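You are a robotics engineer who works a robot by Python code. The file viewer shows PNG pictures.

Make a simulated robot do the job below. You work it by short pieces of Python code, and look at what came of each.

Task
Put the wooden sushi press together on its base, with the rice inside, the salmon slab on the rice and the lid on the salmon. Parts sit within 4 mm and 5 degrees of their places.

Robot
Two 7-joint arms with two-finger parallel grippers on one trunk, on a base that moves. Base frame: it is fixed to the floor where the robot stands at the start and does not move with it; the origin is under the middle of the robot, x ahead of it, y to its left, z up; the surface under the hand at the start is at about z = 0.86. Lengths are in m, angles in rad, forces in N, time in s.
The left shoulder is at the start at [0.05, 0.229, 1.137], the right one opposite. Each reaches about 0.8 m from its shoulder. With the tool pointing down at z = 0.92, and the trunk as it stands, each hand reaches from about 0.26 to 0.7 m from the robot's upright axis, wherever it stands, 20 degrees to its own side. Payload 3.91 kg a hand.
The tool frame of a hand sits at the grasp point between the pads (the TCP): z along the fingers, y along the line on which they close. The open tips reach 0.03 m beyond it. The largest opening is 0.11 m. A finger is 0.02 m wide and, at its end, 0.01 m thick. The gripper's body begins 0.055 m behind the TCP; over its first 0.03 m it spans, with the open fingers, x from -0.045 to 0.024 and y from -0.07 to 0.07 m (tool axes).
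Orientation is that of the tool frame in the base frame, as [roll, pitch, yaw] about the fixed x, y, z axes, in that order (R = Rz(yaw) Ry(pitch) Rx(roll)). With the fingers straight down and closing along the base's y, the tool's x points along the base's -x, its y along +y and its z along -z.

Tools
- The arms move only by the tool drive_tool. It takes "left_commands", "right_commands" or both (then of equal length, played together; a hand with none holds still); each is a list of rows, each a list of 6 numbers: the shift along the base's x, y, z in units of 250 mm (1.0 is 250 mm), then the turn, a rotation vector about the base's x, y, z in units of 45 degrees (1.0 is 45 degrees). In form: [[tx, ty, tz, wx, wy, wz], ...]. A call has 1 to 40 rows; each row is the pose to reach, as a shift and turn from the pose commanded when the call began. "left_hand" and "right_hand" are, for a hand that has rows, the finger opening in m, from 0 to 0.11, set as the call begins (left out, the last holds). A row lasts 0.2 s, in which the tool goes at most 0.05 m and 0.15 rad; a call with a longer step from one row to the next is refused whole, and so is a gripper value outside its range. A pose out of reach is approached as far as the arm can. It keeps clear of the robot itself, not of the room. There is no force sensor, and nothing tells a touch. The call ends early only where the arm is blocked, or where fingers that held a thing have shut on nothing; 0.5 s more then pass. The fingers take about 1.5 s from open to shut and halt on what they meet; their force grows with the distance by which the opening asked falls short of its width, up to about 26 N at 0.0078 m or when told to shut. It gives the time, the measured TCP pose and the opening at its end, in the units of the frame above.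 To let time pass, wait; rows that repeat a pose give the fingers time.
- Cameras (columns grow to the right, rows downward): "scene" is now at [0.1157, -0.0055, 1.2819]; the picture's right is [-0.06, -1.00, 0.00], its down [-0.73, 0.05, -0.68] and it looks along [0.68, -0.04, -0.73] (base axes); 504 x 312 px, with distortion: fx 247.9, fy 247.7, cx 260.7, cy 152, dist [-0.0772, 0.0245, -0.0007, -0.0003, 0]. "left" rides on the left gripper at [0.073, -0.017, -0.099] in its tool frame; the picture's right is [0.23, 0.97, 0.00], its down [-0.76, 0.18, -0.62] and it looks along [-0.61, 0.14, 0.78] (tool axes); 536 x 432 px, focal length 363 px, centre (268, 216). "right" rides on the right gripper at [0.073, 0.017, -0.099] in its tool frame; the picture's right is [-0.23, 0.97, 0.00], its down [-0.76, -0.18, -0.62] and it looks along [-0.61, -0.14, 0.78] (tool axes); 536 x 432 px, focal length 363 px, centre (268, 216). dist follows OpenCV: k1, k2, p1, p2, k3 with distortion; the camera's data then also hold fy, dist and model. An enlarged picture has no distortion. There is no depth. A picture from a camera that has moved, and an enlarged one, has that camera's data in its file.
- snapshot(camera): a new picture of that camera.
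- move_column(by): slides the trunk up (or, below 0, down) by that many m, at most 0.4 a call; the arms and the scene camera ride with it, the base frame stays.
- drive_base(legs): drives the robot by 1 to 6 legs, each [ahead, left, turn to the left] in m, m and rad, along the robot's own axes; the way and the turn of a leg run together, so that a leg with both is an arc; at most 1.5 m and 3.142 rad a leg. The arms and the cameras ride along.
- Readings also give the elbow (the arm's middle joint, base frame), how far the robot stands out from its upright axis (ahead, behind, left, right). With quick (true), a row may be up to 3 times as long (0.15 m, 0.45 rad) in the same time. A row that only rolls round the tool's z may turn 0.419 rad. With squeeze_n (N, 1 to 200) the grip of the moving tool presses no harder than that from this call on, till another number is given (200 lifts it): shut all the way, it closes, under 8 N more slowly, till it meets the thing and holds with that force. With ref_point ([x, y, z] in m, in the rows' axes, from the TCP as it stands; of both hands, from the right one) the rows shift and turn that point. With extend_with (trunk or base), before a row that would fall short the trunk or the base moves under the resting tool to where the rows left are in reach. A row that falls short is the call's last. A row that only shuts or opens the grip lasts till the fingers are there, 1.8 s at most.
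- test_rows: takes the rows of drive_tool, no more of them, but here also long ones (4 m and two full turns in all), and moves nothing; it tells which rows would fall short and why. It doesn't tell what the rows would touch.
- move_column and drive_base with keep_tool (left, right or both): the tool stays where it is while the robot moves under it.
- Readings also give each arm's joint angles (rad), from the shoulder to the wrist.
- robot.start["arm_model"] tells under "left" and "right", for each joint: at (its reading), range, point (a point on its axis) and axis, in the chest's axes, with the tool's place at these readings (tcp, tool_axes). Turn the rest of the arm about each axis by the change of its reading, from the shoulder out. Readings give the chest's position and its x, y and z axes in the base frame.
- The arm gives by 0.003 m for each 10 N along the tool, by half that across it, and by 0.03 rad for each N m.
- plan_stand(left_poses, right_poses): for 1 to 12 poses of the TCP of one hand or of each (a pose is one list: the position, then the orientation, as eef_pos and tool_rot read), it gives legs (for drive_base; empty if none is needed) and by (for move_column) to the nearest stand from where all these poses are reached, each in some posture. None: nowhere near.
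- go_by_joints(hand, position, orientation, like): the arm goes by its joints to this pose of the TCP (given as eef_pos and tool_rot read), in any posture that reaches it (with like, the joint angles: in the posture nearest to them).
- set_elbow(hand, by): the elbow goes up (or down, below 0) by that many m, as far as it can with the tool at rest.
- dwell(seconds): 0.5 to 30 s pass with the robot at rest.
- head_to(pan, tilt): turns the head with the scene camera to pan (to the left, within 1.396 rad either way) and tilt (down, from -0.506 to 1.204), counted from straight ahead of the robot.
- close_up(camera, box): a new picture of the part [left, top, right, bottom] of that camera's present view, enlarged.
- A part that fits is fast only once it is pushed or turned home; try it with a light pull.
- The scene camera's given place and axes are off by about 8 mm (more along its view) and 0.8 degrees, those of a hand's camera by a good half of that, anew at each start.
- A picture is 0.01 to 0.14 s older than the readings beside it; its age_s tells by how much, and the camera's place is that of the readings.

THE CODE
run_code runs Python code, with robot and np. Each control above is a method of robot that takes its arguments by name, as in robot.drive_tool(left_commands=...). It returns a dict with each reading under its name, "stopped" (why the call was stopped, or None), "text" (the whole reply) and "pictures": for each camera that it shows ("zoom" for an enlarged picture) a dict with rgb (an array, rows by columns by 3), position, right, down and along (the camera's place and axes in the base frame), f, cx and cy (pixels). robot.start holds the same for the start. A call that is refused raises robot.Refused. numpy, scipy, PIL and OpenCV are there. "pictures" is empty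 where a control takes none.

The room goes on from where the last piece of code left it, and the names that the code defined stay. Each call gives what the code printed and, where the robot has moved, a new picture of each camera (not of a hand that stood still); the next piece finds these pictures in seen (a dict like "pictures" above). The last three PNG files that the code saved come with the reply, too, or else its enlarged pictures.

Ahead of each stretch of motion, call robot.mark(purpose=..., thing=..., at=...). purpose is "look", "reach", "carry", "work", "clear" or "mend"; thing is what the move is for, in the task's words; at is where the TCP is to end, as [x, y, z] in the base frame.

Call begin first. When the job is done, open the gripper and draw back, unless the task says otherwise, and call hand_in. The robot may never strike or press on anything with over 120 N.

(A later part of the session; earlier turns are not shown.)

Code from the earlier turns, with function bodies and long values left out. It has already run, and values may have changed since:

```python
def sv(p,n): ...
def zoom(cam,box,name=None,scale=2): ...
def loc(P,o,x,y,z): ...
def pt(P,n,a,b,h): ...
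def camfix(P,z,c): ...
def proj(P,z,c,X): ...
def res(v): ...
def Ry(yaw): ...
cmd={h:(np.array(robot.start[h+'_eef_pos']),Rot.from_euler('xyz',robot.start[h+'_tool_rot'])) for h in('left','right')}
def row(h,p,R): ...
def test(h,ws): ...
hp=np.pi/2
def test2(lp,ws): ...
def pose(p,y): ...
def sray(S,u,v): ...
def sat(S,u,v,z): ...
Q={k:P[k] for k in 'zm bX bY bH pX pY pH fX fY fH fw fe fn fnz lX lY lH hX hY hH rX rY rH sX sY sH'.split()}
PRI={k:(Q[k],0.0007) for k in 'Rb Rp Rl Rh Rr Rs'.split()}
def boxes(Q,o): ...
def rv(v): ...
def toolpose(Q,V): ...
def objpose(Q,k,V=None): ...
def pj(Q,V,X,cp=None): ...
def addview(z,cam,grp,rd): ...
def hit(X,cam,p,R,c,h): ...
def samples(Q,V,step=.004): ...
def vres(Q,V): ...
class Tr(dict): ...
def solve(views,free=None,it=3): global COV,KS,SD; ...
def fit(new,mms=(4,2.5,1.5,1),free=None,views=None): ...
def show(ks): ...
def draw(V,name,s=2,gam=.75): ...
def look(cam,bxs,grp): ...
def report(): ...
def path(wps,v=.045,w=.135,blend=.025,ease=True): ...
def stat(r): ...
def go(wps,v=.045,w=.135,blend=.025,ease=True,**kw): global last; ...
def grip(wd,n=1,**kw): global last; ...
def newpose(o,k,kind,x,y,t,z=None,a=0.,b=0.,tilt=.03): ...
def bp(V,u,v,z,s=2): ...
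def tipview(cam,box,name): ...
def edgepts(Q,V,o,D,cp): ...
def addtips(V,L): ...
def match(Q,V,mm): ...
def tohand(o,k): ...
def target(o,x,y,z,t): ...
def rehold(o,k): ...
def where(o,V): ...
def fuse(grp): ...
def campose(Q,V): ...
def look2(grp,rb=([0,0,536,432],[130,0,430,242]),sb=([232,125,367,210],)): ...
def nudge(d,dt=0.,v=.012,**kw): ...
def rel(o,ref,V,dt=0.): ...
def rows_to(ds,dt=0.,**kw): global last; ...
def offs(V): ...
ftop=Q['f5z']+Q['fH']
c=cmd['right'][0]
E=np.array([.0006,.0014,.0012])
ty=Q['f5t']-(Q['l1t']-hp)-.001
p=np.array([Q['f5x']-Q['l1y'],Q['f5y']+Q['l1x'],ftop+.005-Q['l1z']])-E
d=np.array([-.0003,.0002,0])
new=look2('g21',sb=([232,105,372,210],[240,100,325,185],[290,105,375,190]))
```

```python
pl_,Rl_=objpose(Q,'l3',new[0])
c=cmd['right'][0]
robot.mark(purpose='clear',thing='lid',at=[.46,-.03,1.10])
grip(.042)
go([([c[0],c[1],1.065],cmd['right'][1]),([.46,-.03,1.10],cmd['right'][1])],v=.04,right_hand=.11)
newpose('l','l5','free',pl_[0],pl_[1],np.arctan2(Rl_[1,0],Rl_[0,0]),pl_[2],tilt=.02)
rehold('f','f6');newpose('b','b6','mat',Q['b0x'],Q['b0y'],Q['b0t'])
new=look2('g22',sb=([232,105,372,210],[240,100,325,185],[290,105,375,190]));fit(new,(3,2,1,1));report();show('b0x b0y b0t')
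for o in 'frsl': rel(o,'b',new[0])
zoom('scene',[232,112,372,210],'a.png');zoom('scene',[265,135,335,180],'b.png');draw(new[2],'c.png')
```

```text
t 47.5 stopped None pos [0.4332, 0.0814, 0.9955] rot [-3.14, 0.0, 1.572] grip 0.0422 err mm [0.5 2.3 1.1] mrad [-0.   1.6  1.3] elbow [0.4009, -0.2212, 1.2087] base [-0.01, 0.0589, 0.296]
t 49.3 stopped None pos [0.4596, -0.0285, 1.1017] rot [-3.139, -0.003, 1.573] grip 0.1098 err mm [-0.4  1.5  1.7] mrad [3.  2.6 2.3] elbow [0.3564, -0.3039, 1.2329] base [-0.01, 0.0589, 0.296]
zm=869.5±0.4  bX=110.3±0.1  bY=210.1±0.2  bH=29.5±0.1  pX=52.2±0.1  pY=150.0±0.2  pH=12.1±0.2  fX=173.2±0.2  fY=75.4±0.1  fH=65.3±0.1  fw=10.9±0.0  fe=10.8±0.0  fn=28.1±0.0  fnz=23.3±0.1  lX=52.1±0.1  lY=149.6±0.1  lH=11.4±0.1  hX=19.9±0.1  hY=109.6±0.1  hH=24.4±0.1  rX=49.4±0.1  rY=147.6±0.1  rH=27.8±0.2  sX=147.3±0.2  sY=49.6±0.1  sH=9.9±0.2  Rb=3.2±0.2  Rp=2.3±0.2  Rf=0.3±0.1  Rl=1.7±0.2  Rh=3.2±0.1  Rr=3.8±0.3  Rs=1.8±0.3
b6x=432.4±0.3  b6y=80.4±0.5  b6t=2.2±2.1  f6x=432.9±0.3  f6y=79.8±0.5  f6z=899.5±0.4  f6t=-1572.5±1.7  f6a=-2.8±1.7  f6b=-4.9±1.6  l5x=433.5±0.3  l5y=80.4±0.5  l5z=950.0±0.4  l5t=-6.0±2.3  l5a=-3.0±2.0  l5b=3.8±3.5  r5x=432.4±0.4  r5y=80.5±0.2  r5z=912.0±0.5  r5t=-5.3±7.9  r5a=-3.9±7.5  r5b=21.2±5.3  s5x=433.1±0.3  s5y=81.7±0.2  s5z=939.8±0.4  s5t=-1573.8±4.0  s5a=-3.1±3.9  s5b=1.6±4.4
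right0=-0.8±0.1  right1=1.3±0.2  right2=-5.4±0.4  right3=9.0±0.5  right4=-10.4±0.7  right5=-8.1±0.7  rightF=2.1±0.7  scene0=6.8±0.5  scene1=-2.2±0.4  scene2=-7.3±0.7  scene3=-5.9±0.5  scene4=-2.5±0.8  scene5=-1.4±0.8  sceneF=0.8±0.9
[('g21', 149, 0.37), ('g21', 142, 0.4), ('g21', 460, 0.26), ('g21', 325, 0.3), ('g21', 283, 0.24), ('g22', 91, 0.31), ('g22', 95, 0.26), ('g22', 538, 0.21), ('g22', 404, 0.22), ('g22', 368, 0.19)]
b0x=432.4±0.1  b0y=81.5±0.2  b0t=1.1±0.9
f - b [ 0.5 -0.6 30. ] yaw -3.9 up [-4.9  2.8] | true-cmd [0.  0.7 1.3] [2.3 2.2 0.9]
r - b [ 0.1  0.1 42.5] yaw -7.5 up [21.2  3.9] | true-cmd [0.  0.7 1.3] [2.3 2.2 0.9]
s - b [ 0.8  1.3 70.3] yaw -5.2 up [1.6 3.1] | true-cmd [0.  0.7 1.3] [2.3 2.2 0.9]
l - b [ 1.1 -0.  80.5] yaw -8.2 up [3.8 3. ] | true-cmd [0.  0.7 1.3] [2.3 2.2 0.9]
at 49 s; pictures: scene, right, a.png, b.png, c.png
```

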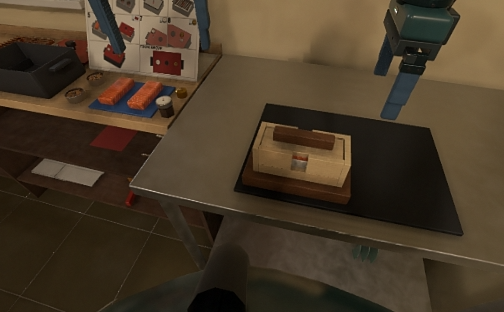

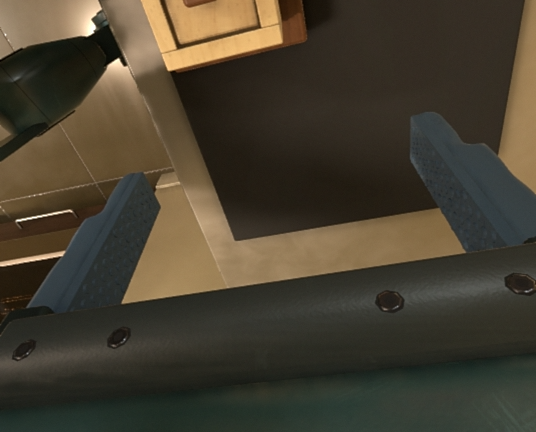

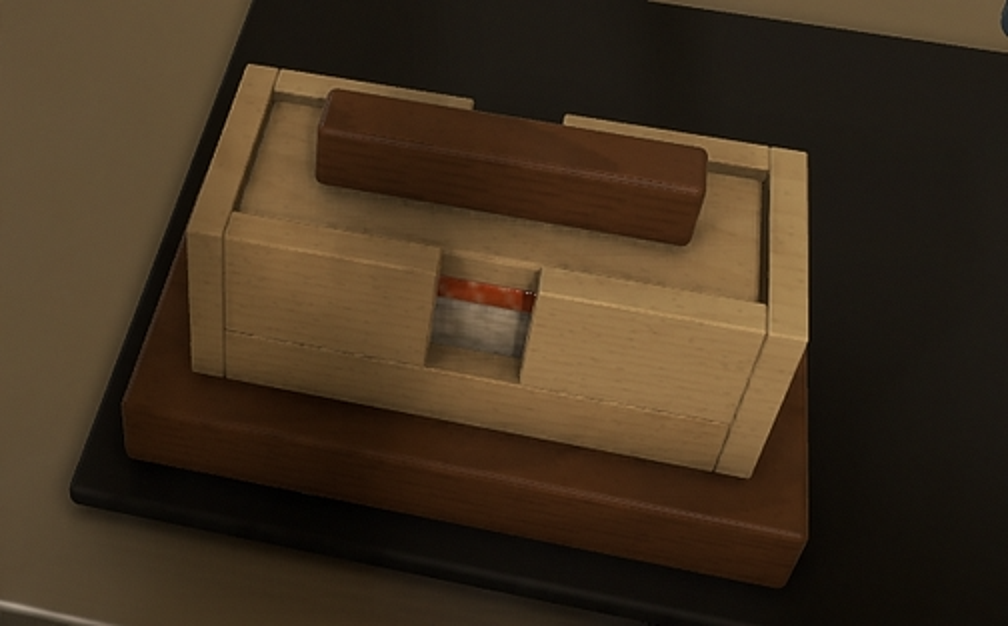

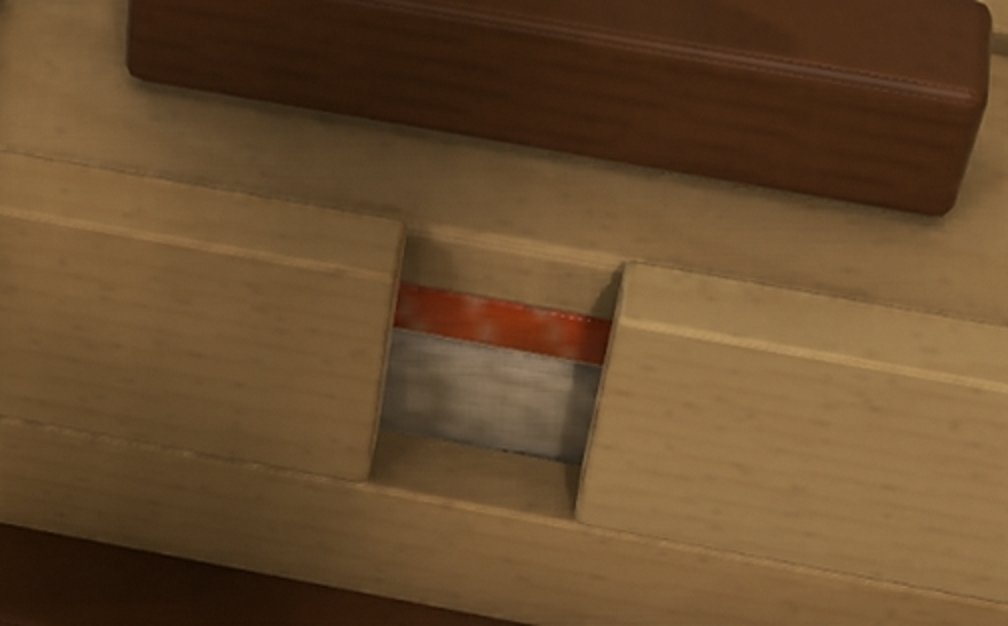

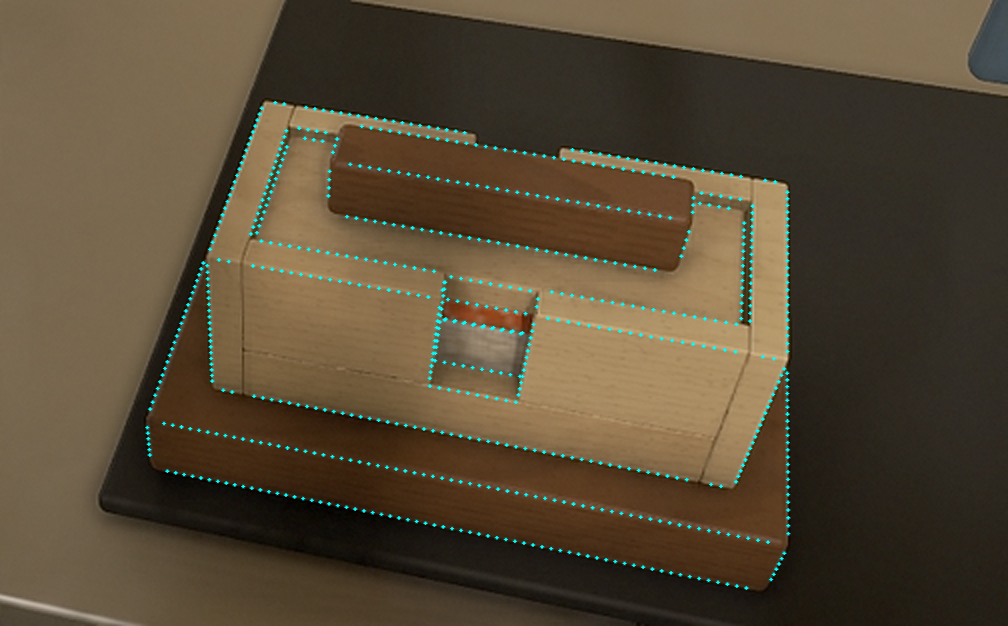

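Request:
hand_in()

```text
Handed in.
```

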